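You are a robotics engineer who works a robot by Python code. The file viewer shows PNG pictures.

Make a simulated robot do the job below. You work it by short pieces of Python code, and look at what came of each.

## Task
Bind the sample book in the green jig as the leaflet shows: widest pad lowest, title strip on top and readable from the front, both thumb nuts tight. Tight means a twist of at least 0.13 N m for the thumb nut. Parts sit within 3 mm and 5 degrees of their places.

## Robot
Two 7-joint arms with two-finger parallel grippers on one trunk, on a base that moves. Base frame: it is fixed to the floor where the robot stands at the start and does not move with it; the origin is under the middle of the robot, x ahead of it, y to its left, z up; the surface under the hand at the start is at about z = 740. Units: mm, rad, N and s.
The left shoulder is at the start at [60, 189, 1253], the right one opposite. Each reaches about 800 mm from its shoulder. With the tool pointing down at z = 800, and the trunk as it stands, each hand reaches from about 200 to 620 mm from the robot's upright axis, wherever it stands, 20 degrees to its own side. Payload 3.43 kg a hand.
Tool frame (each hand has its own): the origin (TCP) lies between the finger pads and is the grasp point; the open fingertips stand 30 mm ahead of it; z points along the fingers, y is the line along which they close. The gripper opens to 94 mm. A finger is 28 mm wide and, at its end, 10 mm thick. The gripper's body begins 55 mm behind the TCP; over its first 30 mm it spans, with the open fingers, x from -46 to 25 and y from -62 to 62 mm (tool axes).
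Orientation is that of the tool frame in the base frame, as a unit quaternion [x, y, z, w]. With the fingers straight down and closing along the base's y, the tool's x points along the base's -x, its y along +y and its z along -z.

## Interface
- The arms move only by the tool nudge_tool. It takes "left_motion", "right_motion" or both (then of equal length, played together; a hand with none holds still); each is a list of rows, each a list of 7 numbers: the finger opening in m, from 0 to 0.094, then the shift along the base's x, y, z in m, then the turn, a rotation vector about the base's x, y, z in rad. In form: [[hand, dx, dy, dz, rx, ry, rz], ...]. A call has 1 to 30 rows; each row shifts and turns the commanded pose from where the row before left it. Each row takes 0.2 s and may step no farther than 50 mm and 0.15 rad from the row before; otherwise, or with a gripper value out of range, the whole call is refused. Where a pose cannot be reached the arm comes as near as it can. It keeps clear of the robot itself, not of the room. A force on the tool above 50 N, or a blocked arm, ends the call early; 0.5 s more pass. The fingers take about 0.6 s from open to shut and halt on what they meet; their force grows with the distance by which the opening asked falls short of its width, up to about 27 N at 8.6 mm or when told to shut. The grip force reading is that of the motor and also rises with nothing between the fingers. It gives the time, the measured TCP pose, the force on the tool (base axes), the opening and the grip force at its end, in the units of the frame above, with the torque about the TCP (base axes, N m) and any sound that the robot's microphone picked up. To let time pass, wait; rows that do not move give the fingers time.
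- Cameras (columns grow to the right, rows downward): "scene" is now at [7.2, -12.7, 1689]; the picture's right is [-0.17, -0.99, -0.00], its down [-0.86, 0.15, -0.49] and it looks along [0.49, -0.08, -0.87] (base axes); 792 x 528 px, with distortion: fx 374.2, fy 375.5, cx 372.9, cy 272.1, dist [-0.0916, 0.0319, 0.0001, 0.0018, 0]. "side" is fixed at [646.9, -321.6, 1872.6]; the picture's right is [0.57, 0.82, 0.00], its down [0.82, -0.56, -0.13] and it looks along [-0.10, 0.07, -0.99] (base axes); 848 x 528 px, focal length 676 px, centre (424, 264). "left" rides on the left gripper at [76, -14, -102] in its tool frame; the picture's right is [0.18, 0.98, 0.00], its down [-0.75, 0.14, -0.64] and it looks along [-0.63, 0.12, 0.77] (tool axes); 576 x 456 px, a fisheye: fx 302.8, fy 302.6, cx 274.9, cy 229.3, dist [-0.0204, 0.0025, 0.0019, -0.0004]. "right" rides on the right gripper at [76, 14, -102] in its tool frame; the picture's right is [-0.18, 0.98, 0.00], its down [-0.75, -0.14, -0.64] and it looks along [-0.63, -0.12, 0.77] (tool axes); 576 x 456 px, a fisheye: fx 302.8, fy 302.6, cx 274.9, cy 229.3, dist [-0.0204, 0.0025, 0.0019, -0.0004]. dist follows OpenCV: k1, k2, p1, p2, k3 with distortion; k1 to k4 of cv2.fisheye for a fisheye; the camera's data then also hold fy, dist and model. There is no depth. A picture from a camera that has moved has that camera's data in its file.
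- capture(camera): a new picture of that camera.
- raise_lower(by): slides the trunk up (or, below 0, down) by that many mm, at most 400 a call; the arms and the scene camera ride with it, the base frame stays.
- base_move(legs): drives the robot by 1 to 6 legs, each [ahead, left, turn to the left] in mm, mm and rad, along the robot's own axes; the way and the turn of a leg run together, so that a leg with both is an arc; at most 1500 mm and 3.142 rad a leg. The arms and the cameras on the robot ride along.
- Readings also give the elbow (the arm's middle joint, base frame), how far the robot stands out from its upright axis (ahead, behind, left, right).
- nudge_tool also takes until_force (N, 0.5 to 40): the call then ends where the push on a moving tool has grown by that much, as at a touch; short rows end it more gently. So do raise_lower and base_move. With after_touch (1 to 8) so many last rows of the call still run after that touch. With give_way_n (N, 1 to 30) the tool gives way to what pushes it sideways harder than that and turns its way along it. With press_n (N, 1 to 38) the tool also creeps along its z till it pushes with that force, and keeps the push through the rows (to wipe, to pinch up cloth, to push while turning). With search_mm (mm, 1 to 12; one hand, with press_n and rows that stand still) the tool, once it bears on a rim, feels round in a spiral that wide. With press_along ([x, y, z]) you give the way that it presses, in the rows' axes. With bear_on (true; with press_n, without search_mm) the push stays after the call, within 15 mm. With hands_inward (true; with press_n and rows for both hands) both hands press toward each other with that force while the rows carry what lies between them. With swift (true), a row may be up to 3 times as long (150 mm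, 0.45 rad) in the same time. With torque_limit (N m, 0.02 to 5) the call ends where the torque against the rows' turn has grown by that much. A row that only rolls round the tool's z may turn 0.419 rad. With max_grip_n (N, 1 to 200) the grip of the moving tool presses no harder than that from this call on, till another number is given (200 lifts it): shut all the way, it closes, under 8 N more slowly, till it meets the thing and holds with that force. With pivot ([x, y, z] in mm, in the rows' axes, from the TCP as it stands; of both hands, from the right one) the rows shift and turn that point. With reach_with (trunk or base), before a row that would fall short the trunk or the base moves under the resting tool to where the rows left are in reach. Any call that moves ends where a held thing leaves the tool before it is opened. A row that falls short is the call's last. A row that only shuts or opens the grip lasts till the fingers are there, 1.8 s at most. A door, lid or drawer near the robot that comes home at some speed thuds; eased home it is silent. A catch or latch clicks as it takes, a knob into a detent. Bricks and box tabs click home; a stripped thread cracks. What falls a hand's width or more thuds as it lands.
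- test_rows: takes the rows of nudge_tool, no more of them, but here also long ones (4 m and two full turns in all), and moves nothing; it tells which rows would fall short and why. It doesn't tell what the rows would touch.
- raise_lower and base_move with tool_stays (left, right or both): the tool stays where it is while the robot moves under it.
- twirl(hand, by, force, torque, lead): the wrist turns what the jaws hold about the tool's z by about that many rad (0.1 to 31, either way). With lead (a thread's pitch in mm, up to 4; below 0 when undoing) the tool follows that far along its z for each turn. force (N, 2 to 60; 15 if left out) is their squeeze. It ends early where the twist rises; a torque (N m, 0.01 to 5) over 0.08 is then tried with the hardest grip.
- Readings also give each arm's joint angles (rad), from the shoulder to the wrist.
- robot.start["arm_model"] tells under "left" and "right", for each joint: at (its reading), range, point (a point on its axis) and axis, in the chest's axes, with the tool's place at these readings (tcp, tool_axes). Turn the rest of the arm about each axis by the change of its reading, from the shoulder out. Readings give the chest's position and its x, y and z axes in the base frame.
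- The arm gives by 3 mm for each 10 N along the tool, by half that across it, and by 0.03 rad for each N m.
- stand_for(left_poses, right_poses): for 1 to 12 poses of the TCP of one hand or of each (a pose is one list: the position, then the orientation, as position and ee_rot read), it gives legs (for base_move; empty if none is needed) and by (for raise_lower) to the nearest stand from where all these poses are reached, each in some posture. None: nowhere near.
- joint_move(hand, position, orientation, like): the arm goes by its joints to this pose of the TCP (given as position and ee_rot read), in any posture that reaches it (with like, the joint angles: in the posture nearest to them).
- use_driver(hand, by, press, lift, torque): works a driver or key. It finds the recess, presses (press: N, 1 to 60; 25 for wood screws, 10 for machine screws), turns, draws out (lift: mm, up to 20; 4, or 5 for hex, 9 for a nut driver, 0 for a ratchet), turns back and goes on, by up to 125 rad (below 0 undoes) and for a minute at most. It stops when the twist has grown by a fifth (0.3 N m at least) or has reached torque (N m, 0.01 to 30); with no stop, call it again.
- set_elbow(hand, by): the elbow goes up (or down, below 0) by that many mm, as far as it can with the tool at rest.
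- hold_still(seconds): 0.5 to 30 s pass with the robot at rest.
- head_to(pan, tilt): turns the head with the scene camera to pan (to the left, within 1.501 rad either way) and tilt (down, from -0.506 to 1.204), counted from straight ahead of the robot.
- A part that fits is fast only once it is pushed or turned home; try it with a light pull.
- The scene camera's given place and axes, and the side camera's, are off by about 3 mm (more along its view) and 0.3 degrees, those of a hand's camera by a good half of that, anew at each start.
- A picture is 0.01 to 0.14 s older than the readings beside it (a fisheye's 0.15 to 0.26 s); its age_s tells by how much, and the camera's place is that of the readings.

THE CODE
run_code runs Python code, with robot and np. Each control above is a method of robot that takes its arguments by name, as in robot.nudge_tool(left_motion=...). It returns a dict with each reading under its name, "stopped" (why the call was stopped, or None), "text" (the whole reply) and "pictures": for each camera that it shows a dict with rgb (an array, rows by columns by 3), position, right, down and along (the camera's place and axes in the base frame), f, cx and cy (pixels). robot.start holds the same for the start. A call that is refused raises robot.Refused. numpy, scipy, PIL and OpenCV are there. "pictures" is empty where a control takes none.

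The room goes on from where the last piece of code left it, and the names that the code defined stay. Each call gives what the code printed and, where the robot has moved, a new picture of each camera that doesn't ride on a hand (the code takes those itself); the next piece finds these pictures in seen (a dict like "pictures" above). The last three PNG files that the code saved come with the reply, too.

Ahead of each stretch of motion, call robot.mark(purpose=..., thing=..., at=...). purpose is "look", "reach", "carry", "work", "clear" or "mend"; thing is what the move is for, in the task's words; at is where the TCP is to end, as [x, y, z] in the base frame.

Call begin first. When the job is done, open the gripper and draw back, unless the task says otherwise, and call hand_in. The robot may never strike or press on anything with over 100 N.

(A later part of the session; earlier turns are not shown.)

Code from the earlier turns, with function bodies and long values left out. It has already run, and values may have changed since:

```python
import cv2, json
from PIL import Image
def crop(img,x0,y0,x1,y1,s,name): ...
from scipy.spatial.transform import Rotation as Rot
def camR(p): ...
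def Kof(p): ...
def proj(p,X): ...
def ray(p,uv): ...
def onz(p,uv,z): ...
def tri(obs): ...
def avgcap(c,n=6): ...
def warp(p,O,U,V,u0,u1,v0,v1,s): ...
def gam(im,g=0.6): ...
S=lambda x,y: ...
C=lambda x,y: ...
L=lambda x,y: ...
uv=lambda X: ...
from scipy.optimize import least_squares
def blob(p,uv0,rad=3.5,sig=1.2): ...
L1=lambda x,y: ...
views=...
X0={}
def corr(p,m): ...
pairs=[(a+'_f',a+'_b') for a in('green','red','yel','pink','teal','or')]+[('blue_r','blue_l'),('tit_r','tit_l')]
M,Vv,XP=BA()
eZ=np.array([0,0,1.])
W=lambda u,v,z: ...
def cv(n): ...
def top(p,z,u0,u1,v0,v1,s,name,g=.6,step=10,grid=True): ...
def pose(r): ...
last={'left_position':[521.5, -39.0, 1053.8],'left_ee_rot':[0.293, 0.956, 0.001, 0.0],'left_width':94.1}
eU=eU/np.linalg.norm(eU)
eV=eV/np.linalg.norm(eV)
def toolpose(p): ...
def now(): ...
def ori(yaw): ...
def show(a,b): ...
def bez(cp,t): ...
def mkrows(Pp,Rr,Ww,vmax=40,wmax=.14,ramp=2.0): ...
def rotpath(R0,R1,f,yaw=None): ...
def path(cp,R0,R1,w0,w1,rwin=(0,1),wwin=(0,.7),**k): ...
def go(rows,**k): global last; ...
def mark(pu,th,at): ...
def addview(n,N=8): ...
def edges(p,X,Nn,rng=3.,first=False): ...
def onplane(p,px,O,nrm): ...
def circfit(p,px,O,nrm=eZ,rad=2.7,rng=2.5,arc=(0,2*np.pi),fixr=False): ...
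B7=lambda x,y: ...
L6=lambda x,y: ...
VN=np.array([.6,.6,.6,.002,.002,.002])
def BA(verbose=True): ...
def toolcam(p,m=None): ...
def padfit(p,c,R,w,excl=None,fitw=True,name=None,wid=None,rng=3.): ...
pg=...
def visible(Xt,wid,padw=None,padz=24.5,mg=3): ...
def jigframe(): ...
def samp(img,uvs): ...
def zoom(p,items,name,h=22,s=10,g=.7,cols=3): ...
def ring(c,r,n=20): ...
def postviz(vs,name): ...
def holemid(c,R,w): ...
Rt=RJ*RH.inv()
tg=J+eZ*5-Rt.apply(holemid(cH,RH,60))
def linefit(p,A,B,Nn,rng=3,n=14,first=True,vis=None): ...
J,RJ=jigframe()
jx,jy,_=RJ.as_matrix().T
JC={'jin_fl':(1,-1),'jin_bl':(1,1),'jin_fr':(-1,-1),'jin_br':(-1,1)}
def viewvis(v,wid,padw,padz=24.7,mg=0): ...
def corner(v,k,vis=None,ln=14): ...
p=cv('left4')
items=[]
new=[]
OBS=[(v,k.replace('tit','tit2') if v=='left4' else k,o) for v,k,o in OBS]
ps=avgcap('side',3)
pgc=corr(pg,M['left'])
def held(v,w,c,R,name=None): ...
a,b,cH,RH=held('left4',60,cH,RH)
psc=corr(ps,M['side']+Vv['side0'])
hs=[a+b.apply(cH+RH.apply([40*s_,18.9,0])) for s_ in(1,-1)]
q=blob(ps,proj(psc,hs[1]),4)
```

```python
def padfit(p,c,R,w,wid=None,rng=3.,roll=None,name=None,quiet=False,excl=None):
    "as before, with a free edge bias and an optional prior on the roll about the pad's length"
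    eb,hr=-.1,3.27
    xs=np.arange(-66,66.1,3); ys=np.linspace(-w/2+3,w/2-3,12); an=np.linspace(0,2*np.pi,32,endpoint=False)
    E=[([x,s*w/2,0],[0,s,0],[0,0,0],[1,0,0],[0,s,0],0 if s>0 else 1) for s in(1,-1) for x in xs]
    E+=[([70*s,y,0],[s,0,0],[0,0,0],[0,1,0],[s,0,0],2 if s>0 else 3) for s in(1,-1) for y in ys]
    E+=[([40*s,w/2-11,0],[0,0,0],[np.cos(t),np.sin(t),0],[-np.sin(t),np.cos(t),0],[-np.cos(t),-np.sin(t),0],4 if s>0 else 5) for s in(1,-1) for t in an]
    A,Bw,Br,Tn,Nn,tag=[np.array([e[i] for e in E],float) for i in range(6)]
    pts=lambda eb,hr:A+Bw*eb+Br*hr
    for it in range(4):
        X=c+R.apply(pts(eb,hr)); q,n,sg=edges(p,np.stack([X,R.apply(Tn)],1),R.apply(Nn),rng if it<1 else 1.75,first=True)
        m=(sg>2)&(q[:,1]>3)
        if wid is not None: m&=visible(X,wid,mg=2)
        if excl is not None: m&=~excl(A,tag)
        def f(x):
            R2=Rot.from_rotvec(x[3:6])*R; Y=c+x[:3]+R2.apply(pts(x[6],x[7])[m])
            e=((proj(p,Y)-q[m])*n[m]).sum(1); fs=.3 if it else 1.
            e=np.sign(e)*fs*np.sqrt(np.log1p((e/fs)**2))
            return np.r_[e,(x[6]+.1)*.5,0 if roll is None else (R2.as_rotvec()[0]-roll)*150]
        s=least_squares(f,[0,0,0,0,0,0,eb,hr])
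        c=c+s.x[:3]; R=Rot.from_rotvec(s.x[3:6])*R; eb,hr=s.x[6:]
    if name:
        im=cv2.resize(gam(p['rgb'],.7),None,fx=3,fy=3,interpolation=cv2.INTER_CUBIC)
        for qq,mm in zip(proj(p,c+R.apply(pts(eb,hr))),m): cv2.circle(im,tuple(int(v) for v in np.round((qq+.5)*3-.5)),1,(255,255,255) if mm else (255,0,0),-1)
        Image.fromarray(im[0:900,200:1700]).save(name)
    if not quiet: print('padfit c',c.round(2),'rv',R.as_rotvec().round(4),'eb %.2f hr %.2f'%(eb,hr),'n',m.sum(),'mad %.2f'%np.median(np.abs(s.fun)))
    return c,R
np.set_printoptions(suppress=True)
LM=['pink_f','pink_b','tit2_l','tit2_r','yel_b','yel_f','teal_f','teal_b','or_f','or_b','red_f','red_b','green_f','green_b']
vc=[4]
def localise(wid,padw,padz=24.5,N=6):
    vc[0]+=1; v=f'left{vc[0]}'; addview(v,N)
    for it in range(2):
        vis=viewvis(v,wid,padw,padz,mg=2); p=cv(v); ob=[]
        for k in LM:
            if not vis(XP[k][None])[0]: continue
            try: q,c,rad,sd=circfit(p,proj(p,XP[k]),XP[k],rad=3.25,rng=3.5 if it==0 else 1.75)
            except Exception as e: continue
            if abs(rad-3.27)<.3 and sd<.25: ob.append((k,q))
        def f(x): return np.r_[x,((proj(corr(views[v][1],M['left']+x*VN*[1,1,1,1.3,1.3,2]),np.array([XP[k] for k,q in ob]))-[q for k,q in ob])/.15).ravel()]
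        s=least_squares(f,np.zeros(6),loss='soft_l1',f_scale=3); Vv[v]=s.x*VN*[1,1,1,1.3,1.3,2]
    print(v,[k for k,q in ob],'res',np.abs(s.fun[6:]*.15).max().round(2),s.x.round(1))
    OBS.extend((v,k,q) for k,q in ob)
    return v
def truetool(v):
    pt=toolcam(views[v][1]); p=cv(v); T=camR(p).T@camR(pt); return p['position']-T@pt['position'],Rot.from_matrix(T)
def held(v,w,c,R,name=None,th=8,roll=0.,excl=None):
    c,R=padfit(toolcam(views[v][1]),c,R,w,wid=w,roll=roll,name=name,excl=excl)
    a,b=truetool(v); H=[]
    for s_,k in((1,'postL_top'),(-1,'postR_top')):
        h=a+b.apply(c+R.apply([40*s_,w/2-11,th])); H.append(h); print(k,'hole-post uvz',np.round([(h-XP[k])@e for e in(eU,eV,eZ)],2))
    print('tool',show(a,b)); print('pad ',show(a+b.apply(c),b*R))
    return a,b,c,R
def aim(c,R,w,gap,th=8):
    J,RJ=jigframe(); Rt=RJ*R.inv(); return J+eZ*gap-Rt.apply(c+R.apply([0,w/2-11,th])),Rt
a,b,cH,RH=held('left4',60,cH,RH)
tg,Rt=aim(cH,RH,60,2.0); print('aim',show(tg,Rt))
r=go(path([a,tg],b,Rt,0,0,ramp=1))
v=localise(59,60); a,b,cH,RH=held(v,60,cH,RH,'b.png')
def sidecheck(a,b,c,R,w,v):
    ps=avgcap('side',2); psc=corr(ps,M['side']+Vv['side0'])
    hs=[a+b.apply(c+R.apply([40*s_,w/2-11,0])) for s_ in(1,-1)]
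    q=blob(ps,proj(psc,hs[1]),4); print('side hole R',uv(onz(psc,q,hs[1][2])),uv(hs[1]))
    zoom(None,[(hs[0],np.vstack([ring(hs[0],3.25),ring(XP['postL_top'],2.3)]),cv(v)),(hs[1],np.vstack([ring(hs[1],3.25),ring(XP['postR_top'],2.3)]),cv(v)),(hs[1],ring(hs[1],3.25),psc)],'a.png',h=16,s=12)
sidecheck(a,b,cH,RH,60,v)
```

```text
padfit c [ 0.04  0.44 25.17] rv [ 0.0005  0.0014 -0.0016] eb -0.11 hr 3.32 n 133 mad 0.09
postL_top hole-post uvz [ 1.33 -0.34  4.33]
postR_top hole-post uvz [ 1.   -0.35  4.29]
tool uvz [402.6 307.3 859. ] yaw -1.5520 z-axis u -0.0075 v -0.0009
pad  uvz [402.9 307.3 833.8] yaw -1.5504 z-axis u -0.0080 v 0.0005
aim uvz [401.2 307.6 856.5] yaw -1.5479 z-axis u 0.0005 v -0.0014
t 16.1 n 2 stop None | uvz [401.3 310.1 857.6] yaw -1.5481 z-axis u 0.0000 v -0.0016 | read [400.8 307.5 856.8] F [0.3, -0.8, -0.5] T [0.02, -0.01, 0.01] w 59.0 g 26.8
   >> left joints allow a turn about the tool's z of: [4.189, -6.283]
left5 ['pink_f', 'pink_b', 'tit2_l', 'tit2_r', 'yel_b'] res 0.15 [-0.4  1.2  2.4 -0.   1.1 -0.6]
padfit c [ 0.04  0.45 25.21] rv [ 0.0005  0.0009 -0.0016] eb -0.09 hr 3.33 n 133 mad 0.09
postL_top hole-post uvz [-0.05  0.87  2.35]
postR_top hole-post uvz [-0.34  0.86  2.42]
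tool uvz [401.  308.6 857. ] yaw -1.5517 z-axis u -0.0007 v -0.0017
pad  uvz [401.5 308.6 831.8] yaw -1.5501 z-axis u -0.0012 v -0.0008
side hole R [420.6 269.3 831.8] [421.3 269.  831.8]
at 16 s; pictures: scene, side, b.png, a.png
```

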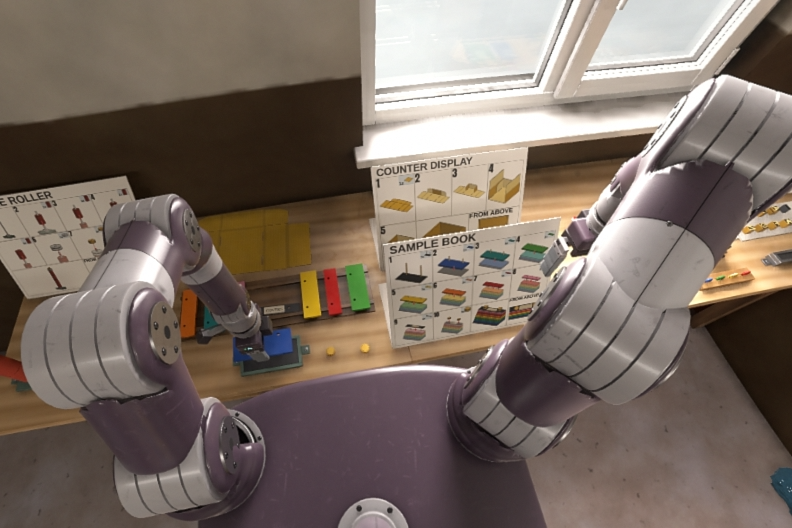

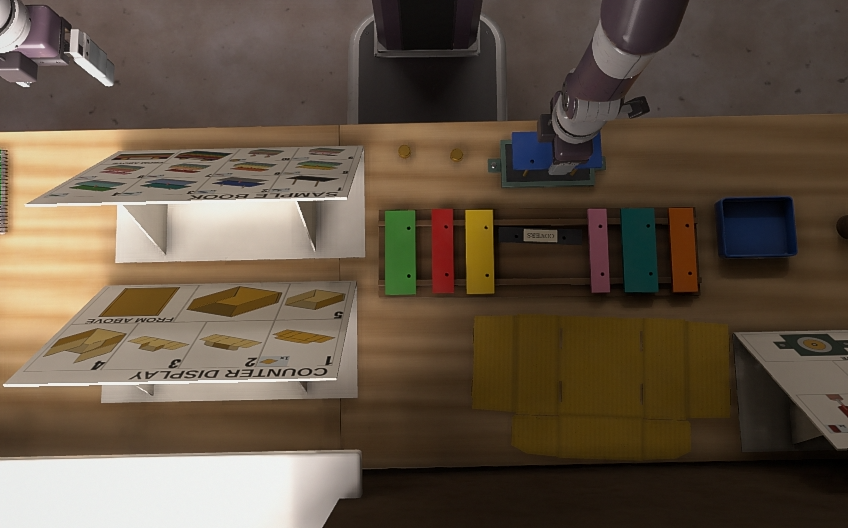

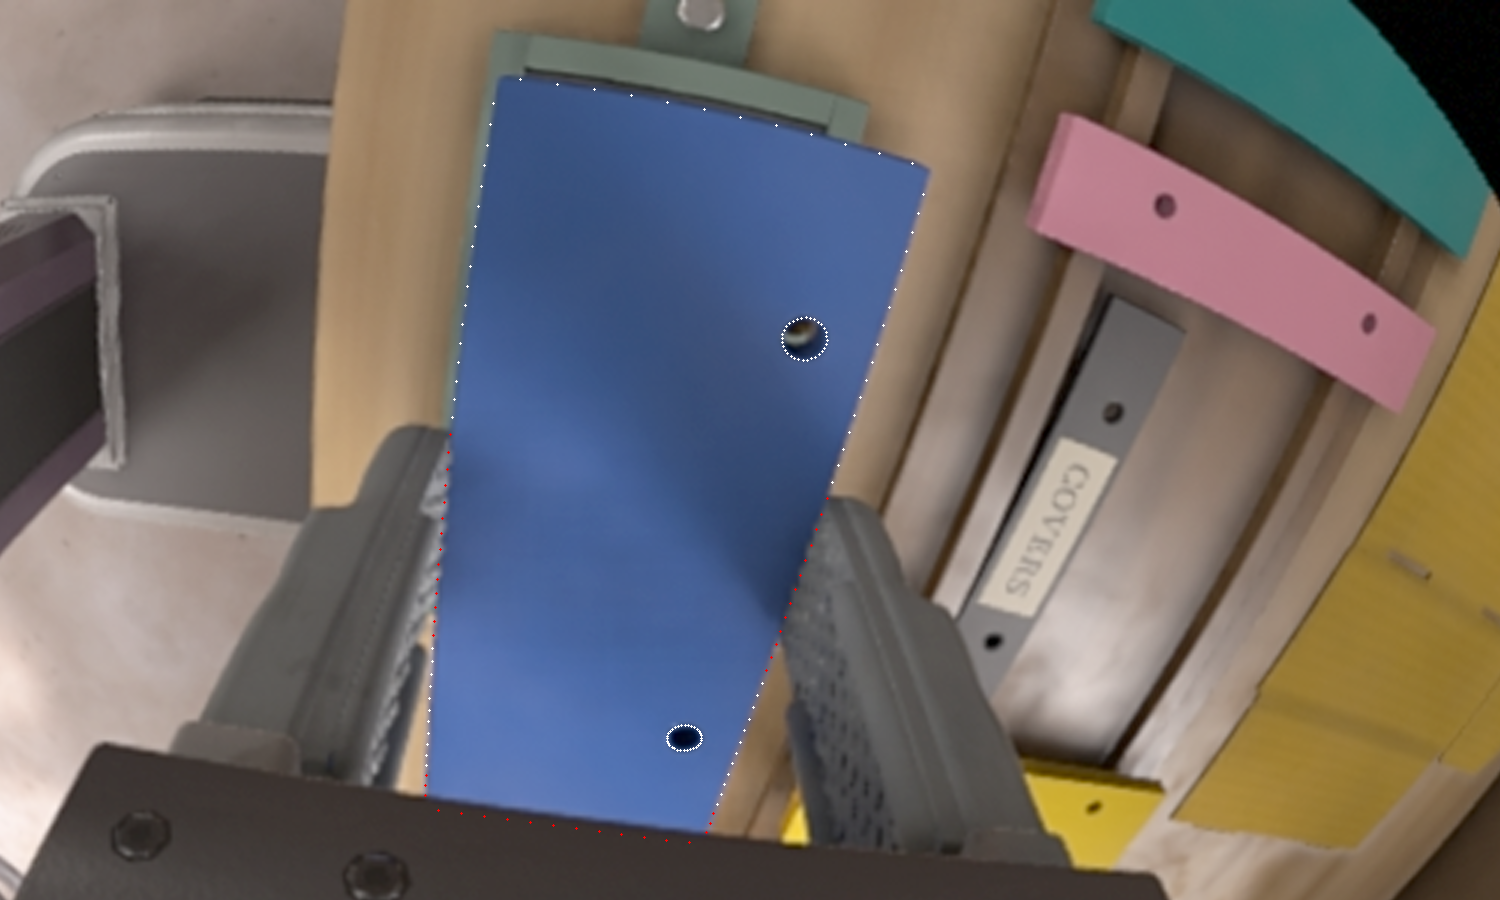

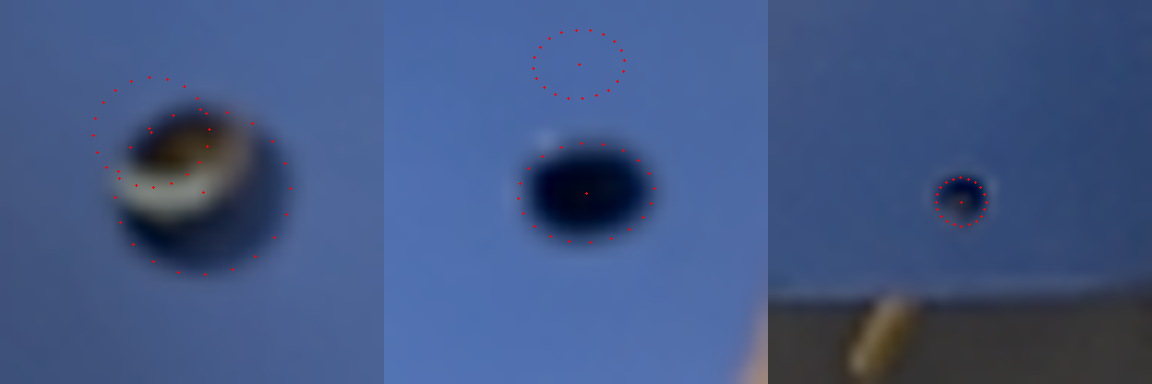

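```python
def row(w,d,rv=(0,0,0)): return [w/1000,*[float(x)/1000 for x in d],*map(float,rv)]
rows=[row(0,W(.5,-.7,-.8))]+[row(0,W(0,0,-1.3))]*4+[row(0,W(0,0,-2.5))]*4
r=go(rows,until_force=3)
v=localise(59,60); a,b,cH,RH=held(v,60,cH,RH,'b.png')
sidecheck(a,b,cH,RH,60,v)
```

```text
t 18.2 n 9 stop None | uvz [401.6 307.8 841.3] yaw -1.5505 z-axis u 0.0002 v -0.0015 | read [400.6 306.8 839.7] F [-1.3, 0.4, -0.6] T [0.01, 0.01, 0.02] w 59.0 g 26.6
   >> left joints allow a turn about the tool's z of: [4.189, -6.283]
left6 ['pink_f', 'pink_b', 'tit2_l', 'tit2_r', 'yel_b'] res 0.15 [-0.9  1.2 -1.2  0.4  0.2 -0.3]
padfit c [ 0.51  0.31 23.4 ] rv [ 0.0002  0.0014 -0.0027] eb -0.52 hr 3.52 n 126 mad 0.18
postL_top hole-post uvz [ -0.15   0.24 -10.41]
postR_top hole-post uvz [ -0.36   0.23 -10.31]
tool uvz [401.1 307.5 842.4] yaw -1.5517 z-axis u 0.0007 v -0.0025
pad  uvz [401.4 307.9 819. ] yaw -1.5490 z-axis u 0.0004 v -0.0011
side hole R [423.6 267.6 819. ] [421.3 268.3 819. ]
at 18 s; pictures: scene, side, b.png, a.png
```

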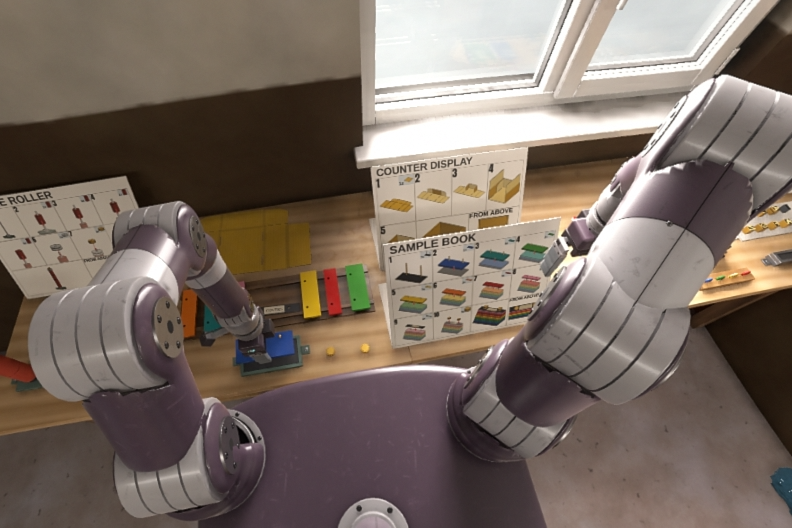

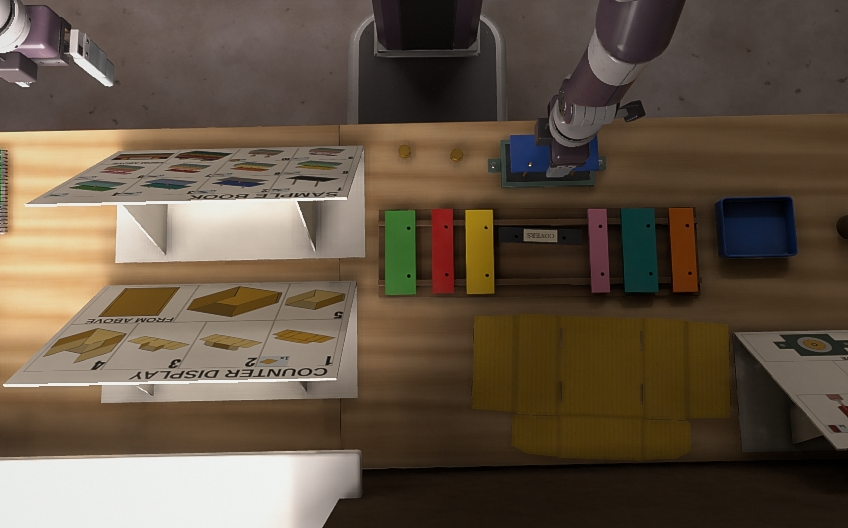

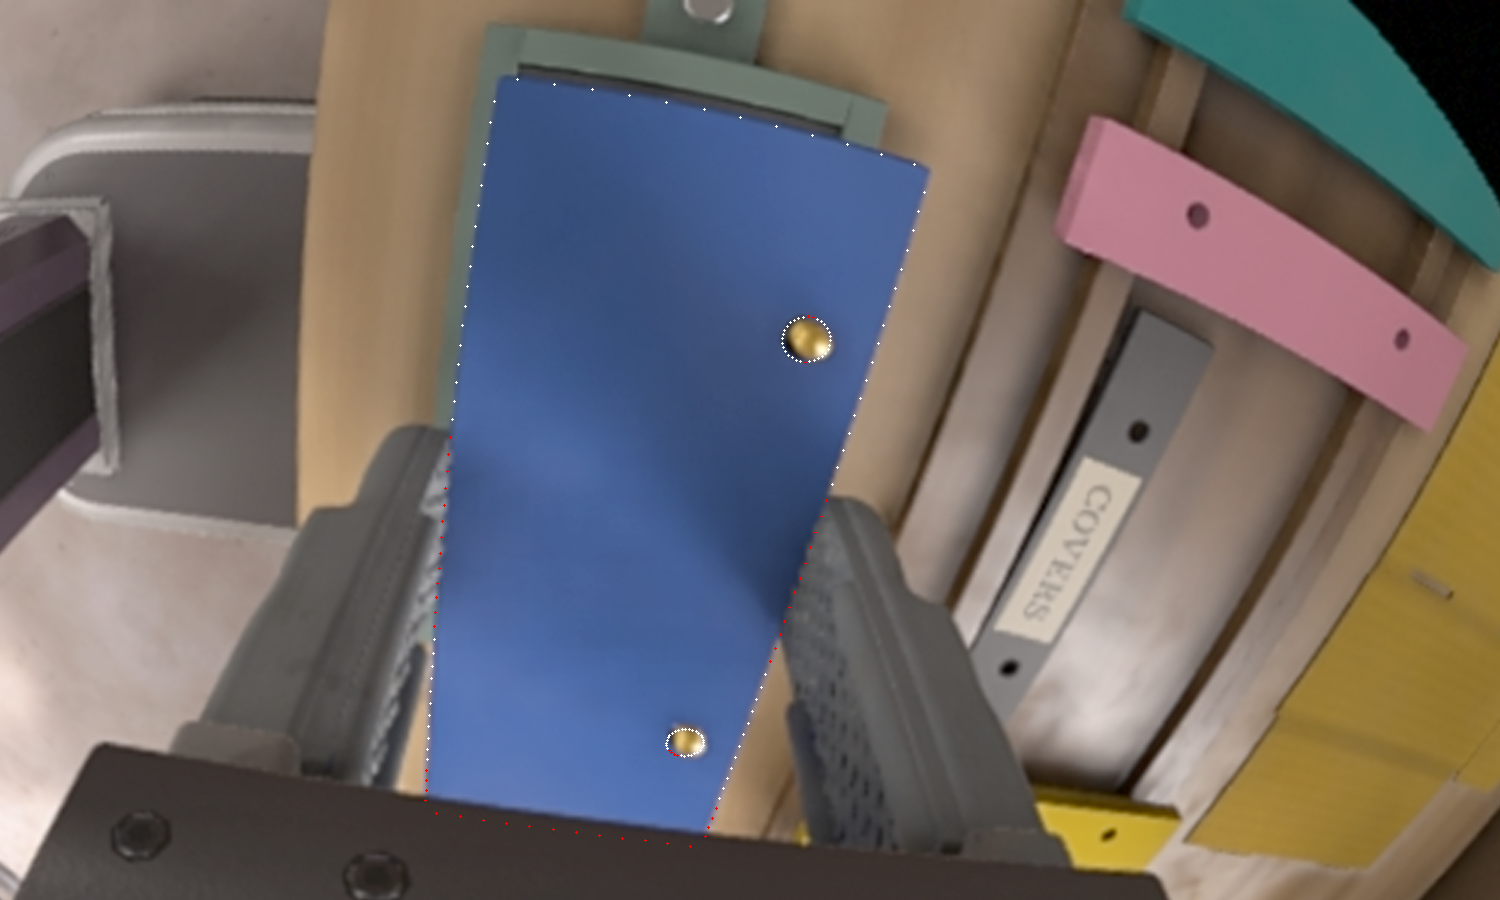

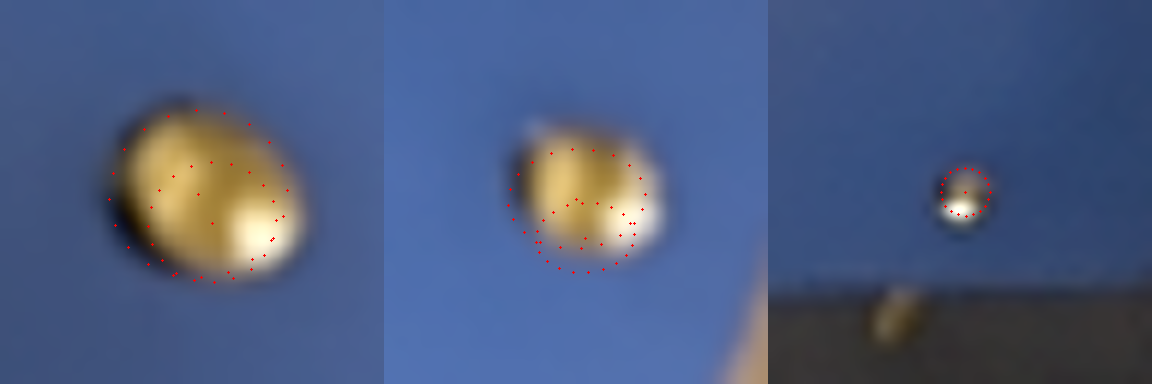

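```python
BIAS=W(.4,.25,0)
rows=[row(0,W(.5,0,-4))]+[row(0,W(0,0,-5))]*9+[row(0,W(0,0,-3))]+[row(0,W(0,0,-1.2))]*5
r=go(rows,until_force=4)
v=localise(59,60); a,b,cH,RH=held(v,60,np.array([0,.45,25.2]),RH,'b.png',excl=lambda A,tag:tag>3)
```

```text
t 21.7 n 16 stop stopped in row 15 (left hand): the force on the tool changed by as much as was asked; the commanded pose now lies on the row's line, as far along as the tool got | uvz [402.4 306.4 785.8] yaw -1.5517 z-axis u -0.0006 v -0.0014 | read [402.3 306.2 786.2] F [0.9, 1.0, 0.5] T [0.02, 0.04, -0.02] w 59.0 g 26.8
   >> left joints allow a turn about the tool's z of: [4.189, -6.283]
   >> stopped in row 15 (left hand): the force on the tool changed by as much as was asked; the commanded pose now lies on the row's line, as far along as the tool got
left7 ['pink_f', 'tit2_l', 'tit2_r'] res 0.03 [-0.3  0.1 -0.7  0.   0.  -0.4]
padfit c [ 0.1   0.54 25.51] rv [-0.      0.0053 -0.0026] eb -0.10 hr 3.27 n 69 mad 0.09
postL_top hole-post uvz [  1.23  -0.98 -68.52]
postR_top hole-post uvz [  0.9   -0.99 -68.82]
tool uvz [402.2 306.6 786.2] yaw -1.5531 z-axis u 0.0004 v -0.0013
pad  uvz [402.7 306.7 760.7] yaw -1.5505 z-axis u 0.0004 v 0.0039
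at 22 s; pictures: scene, side, b.png
```

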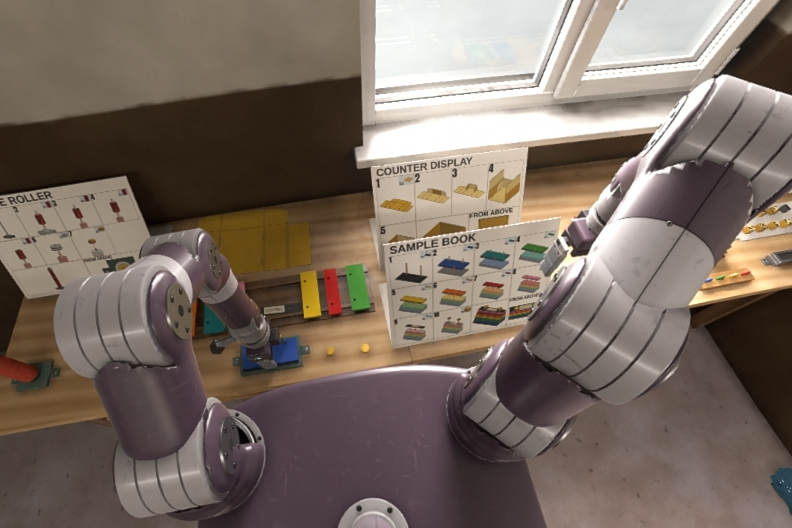

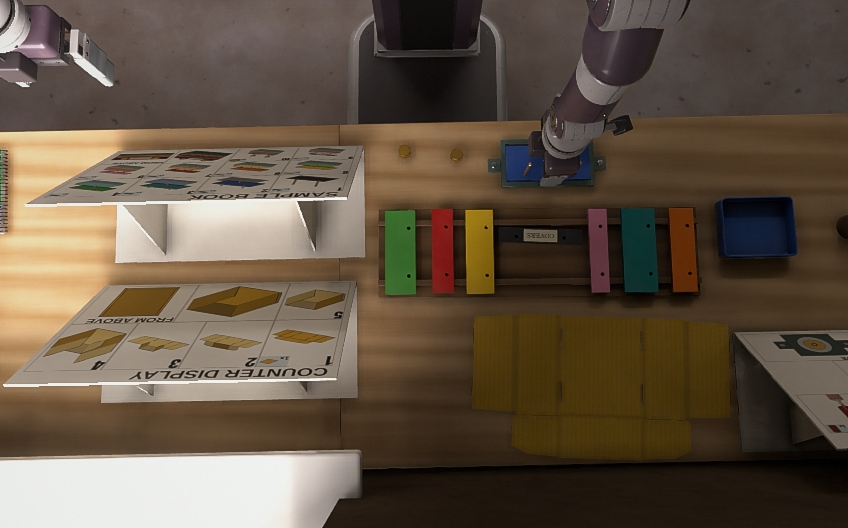

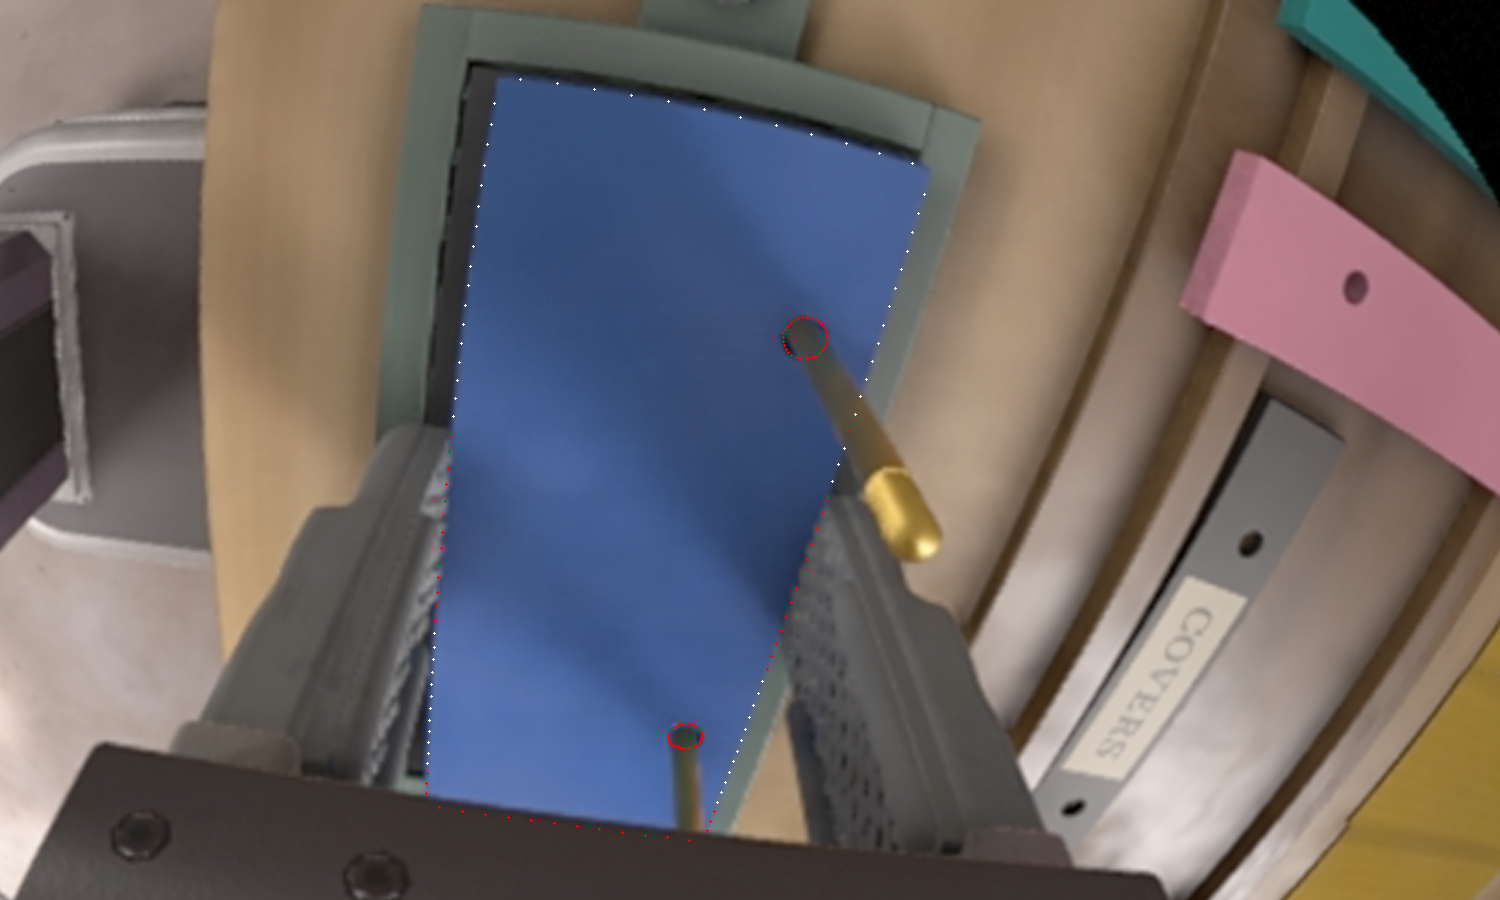

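```python
PW={'blue':60,'teal':55,'green':50,'yel':45,'or':40,'red':35,'pink':30}
NM={'blue':'blue pad','teal':'teal pad','green':'green pad','yel':'yellow pad','or':'orange pad','red':'red pad','pink':'pink pad'}
def padpose(k):
    d=XP[k+'_f']-XP[k+'_b']; d[2]=0; d/=np.linalg.norm(d); R=Rot.from_matrix(np.array([d,np.cross(-eZ,d),-eZ]).T)
    return (XP[k+'_f']+XP[k+'_b'])/2-R.apply([0,PW[k]/2-11,0]),R
def boxd(Pt,lo,hi): return np.linalg.norm(np.maximum(0,np.maximum(np.array(lo)-Pt,Pt-np.array(hi))),axis=-1).min()
def play(a,b,w0,rows,sub=4):
    for r_ in rows:
        for i in range(sub):
            a=a+np.array(r_[1:4])*1000/sub; b=Rot.from_rotvec(np.array(r_[4:])/sub)*b; yield a,b,max(r_[0]*1000,w0)
LEAF=np.linspace(W(365,-1,745),W(520,-1,1008),60)
def clear(a,b,rows,padw=None):
    posts=np.vstack([np.linspace(XP[f'post{s}_bot'],XP[f'post{s}_top']-eZ,24) for s in 'LR']); dp=dl=dq=1e9
    for a_,b_,w in play(a,b,padw or 0,rows):
        boxes=[([-15,w/2,-55],[15,w/2+15,30]),([-15,-w/2-15,-55],[15,-w/2,30]),([-46,-max(52,w/2+15),-130],[25,max(52,w/2+15),-55]),([55,-35,-135],[105,10,-88])]
        Pt=b_.inv().apply(posts-a_); Lt=b_.inv().apply(LEAF-a_)
        dp=min(dp,*[boxd(Pt,*x)-2.5 for x in boxes]); dl=min(dl,*[boxd(Lt,*x) for x in boxes],boxd(Lt,[0,0,-260],[0,0,-130])-42)
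        if padw: dq=min(dq,boxd(Pt,[-70,-padw/2,23],[70,padw/2,32])-2.5); dl=min(dl,boxd(Lt,[-70,-padw/2,23],[70,padw/2,32]))
    print('clearance hand-posts %.1f  leaflet %.1f  load-posts %.1f'%(dp,dl,min(dq,999)))
    return min(dp,dl,dq+5)
def release_reach(a,b,cur,nxt,cp=None,rwin=(.2,.85),dry=False):
    c,R=padpose(nxt); pre=c+eZ*45; wo=PW[cur]+7
    rows=path([a,np.r_[a[:2],895],np.r_[pre[:2],885],pre] if cp is None else cp(a,pre),b,R,wo,PW[nxt]+5.5,rwin=rwin,wwin=(.45,.46),vmax=38)
    ok=clear(a,b,rows); tr=robot.test_rows(left_motion=rows)['text']; print(tr)
    assert ok>7 and tr.startswith('every')
    if dry: return
    mark('clear',NM[cur],a+eZ*60); go([row(wo,[0,0,0])])
    mark('reach',NM[nxt],c+eZ*23); go(rows)
    a,b=now(); pg=avgcap('left',5)
    c,R=padfit(toolcam(pg),b.inv().apply(c-a),b.inv()*R,PW[nxt],wid=PW[nxt]+7,roll=(b.inv()*R).as_rotvec()[0],rng=5,name='b.png')
    return c,R
c,R=release_reach(a,b,'blue','teal')
```

```text
clearance hand-posts 9.0  leaflet 262.1  load-posts 999.0
every row is in reach
t 22.5 n 1 stop None | uvz [402.5 306.5 785.6] yaw -1.5514 z-axis u -0.0010 v -0.0020 | read [402.5 306.3 786.1] F [0.0, 0.8, -0.3] T [0.0, 0.0, -0.02] w 67.3 g 0.0
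   >> left joints allow a turn about the tool's z of: [4.189, -6.283]
t 26.2 n 16 stop None | uvz [549.8 456.2 808.2] yaw 0.0102 z-axis u 0.0015 v 0.0011 | read [551.1 455.2 808. ] F [-0.7, -0.4, -0.3] T [0.0, -0.02, -0.02] w 60.9 g 0.0
   >> left joints allow a turn about the tool's z of: [2.618, -3.316]
padfit c [-0.59 -0.62 45.87] rv [ 0.0009 -0.0048  0.0044] eb -0.07 hr 3.28 n 178 mad 0.10
at 26 s; pictures: scene, side, b.png
```

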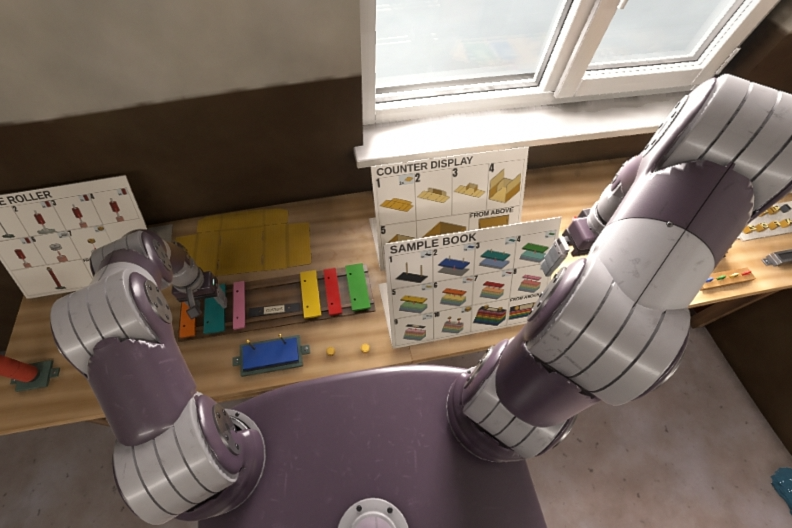

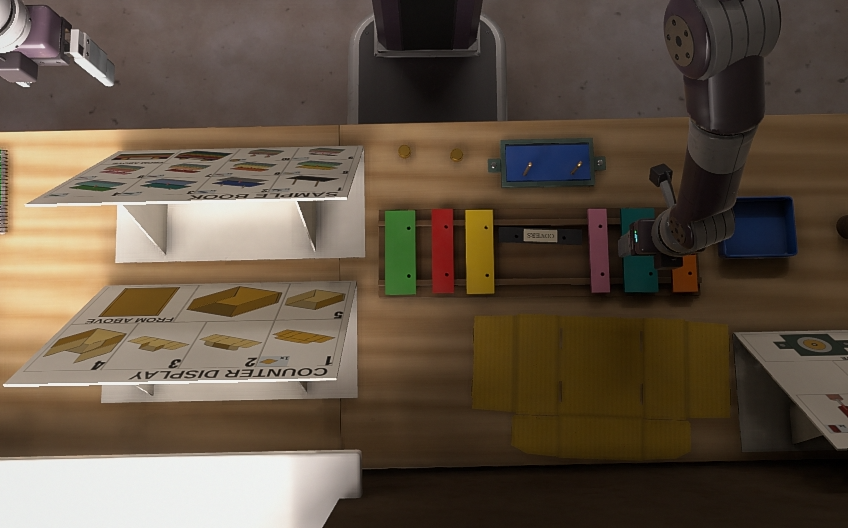

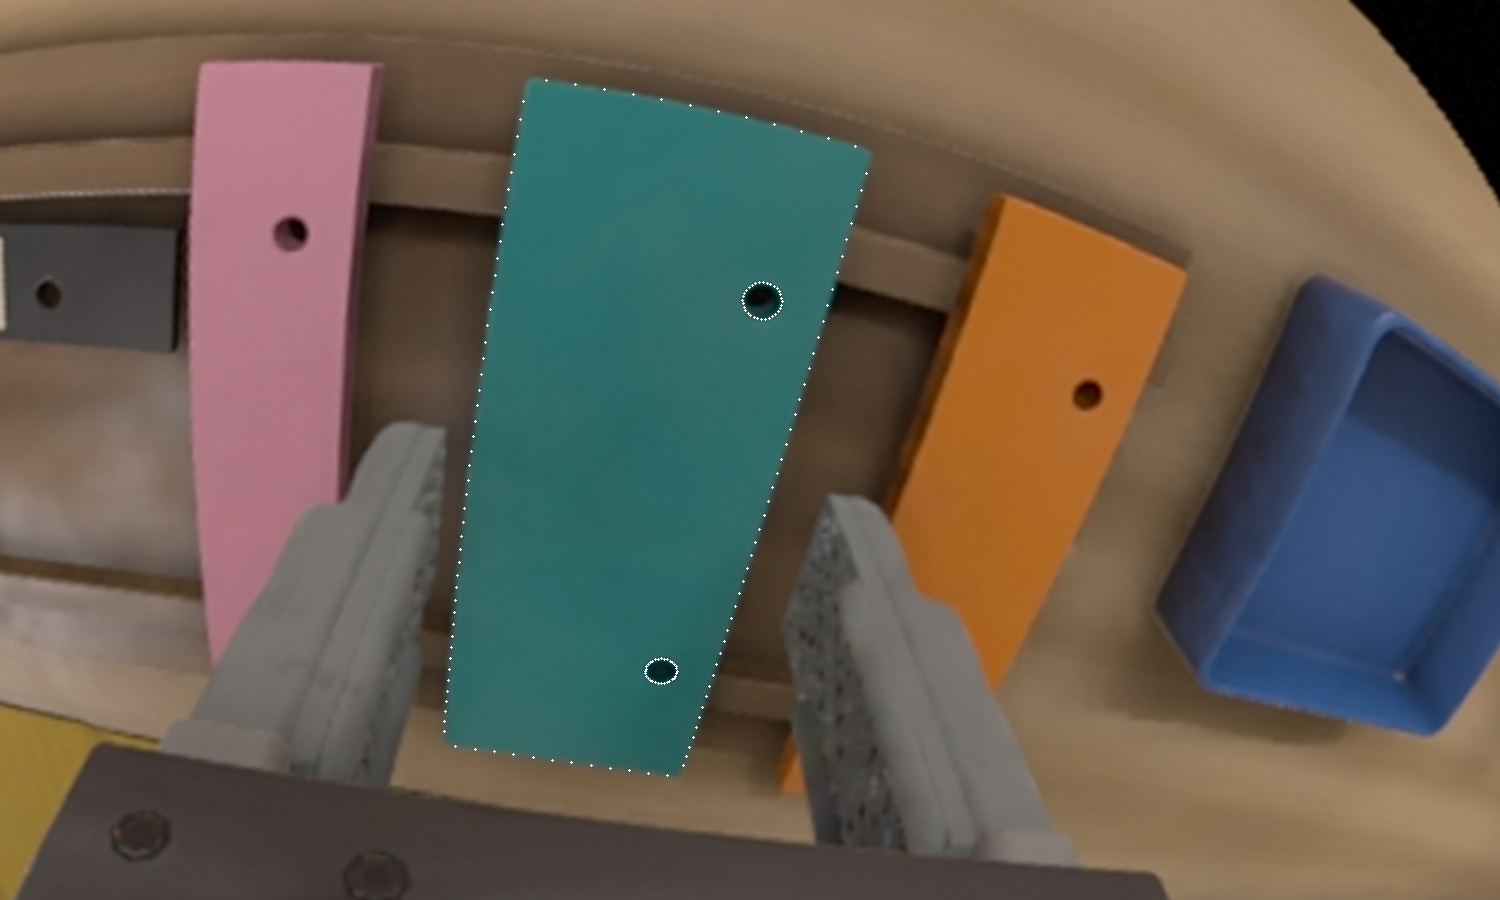

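```python
def fused():
    a,b=now(); a2,b2=pose(last); return (a+a2)/2,Rot.from_rotvec((b2*b.inv()).as_rotvec()/2)*b
def grasp(k,c,R,zg=23.3):
    w=PW[k]; a,b=now(); Rg=b*Rot.from_rotvec(R.as_rotvec()*[0,.5,1]); tg=a+b.apply(c)-Rg.apply([0,.4,zg])
    r=go(path([a,tg],b,Rg,w+5.5,w+5.5,vmax=9,ramp=1.2))
    assert r['stopped'] is None and np.linalg.norm(r['left_contact_force'])<4
    r=go([row(0,[0,0,0])]); assert abs(r['left_width']-w+1)<2
    for s_ in('_f','_b'):
        if k+s_ in LM: LM.remove(k+s_)
    return padfit(toolcam(avgcap('left',5)),np.array([0,.4,zg]),Rot.identity(),w,wid=w,roll=0,rng=4)
def carry(k,c,R,cp=None,rwin=(.2,.9),gap=3.5):
    w=PW[k]; a,b=fused(); tg,Rt=aim(c,R,w,gap); tg=tg+BIAS
    rows=path([a,np.r_[a[:2],880],np.r_[(.75*a+.25*tg)[:2],880],np.r_[tg[:2],885],tg] if cp is None else cp(a,tg),b,Rt,0,0,rwin=rwin,vmax=32)
    ok=clear(a,b,rows[:-1],w); tr=robot.test_rows(left_motion=rows)['text']; print(tr)
    assert ok>5 and tr.startswith('every')
    mark('carry',NM[k],np.r_[tg[:2],752.6+8*(list(PW).index(k)+1)+c[2]]); r=go(rows); assert r['stopped'] is None
    v=localise(w-1,w,c[2]); a,b,c,R=held(v,w,c,R,'b.png'); sidecheck(a,b,c,R,w,v)
    return a,b,c,R
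v=localise(61,None)
cH,RH=grasp('teal',c,R)
a,b,cH,RH=carry('teal',cH,RH)
```

```text
left8 ['pink_f', 'tit2_l', 'teal_f', 'teal_b', 'or_f'] res 0.26 [-2.5  1.6 -0.6 -0.5 -0.4  0.6]
t 27.2 n 4 stop None | uvz [552.8 452.4 785.8] yaw 0.0118 z-axis u 0.0033 v 0.0010 | read [552.1 453.4 783.2] F [-0.3, -0.4, -0.2] T [0.01, 0.03, 0.02] w 60.9 g 0.2
   >> left joints allow a turn about the tool's z of: [2.618, -3.316]
t 28.2 n 1 stop None | uvz [552.4 452.5 786. ] yaw 0.0120 z-axis u 0.0010 v 0.0016 | read [551.9 453.6 783.4] F [0.0, -0.1, -0.2] T [0.03, 0.01, -0.01] w 54.0 g 27.1
   >> left joints allow a turn about the tool's z of: [2.618, -3.316]
padfit c [ 1.81  0.35 22.53] rv [-0.0006  0.0023  0.0019] eb -0.14 hr 3.31 n 133 mad 0.08
clearance hand-posts 22.8  leaflet 239.6  load-posts 7.0
every row is in reach
t 31.8 n 16 stop None | uvz [403.2 308.2 855.5] yaw -1.5495 z-axis u -0.0036 v -0.0021 | read [403.  307.1 853.2] F [0.0, -0.2, -0.9] T [0.04, -0.03, 0.01] w 54.0 g 27.2
   >> left joints allow a turn about the tool's z of: [1.396, -6.283]
left9 ['pink_f', 'pink_b', 'tit2_l', 'tit2_r', 'yel_b'] res 0.21 [ 0.5  2.6 -1.6  1.  -1.5 -1.2]
padfit c [ 1.58  0.43 22.6 ] rv [0.0003 0.0025 0.0012] eb -0.13 hr 3.30 n 133 mad 0.09
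postL_top hole-post uvz [0.72 1.25 5.46]
postR_top hole-post uvz [0.26 1.24 5.55]
tool uvz [404.2 307.5 857.4] yaw -1.5508 z-axis u 0.0028 v -0.0035
pad  uvz [404.6 309.  834.8] yaw -1.5520 z-axis u 0.0025 v -0.0010
side hole R [420.5 268.6 834.9] [421.9 269.3 834.9]
at 32 s; pictures: scene, side, b.png, a.png
```

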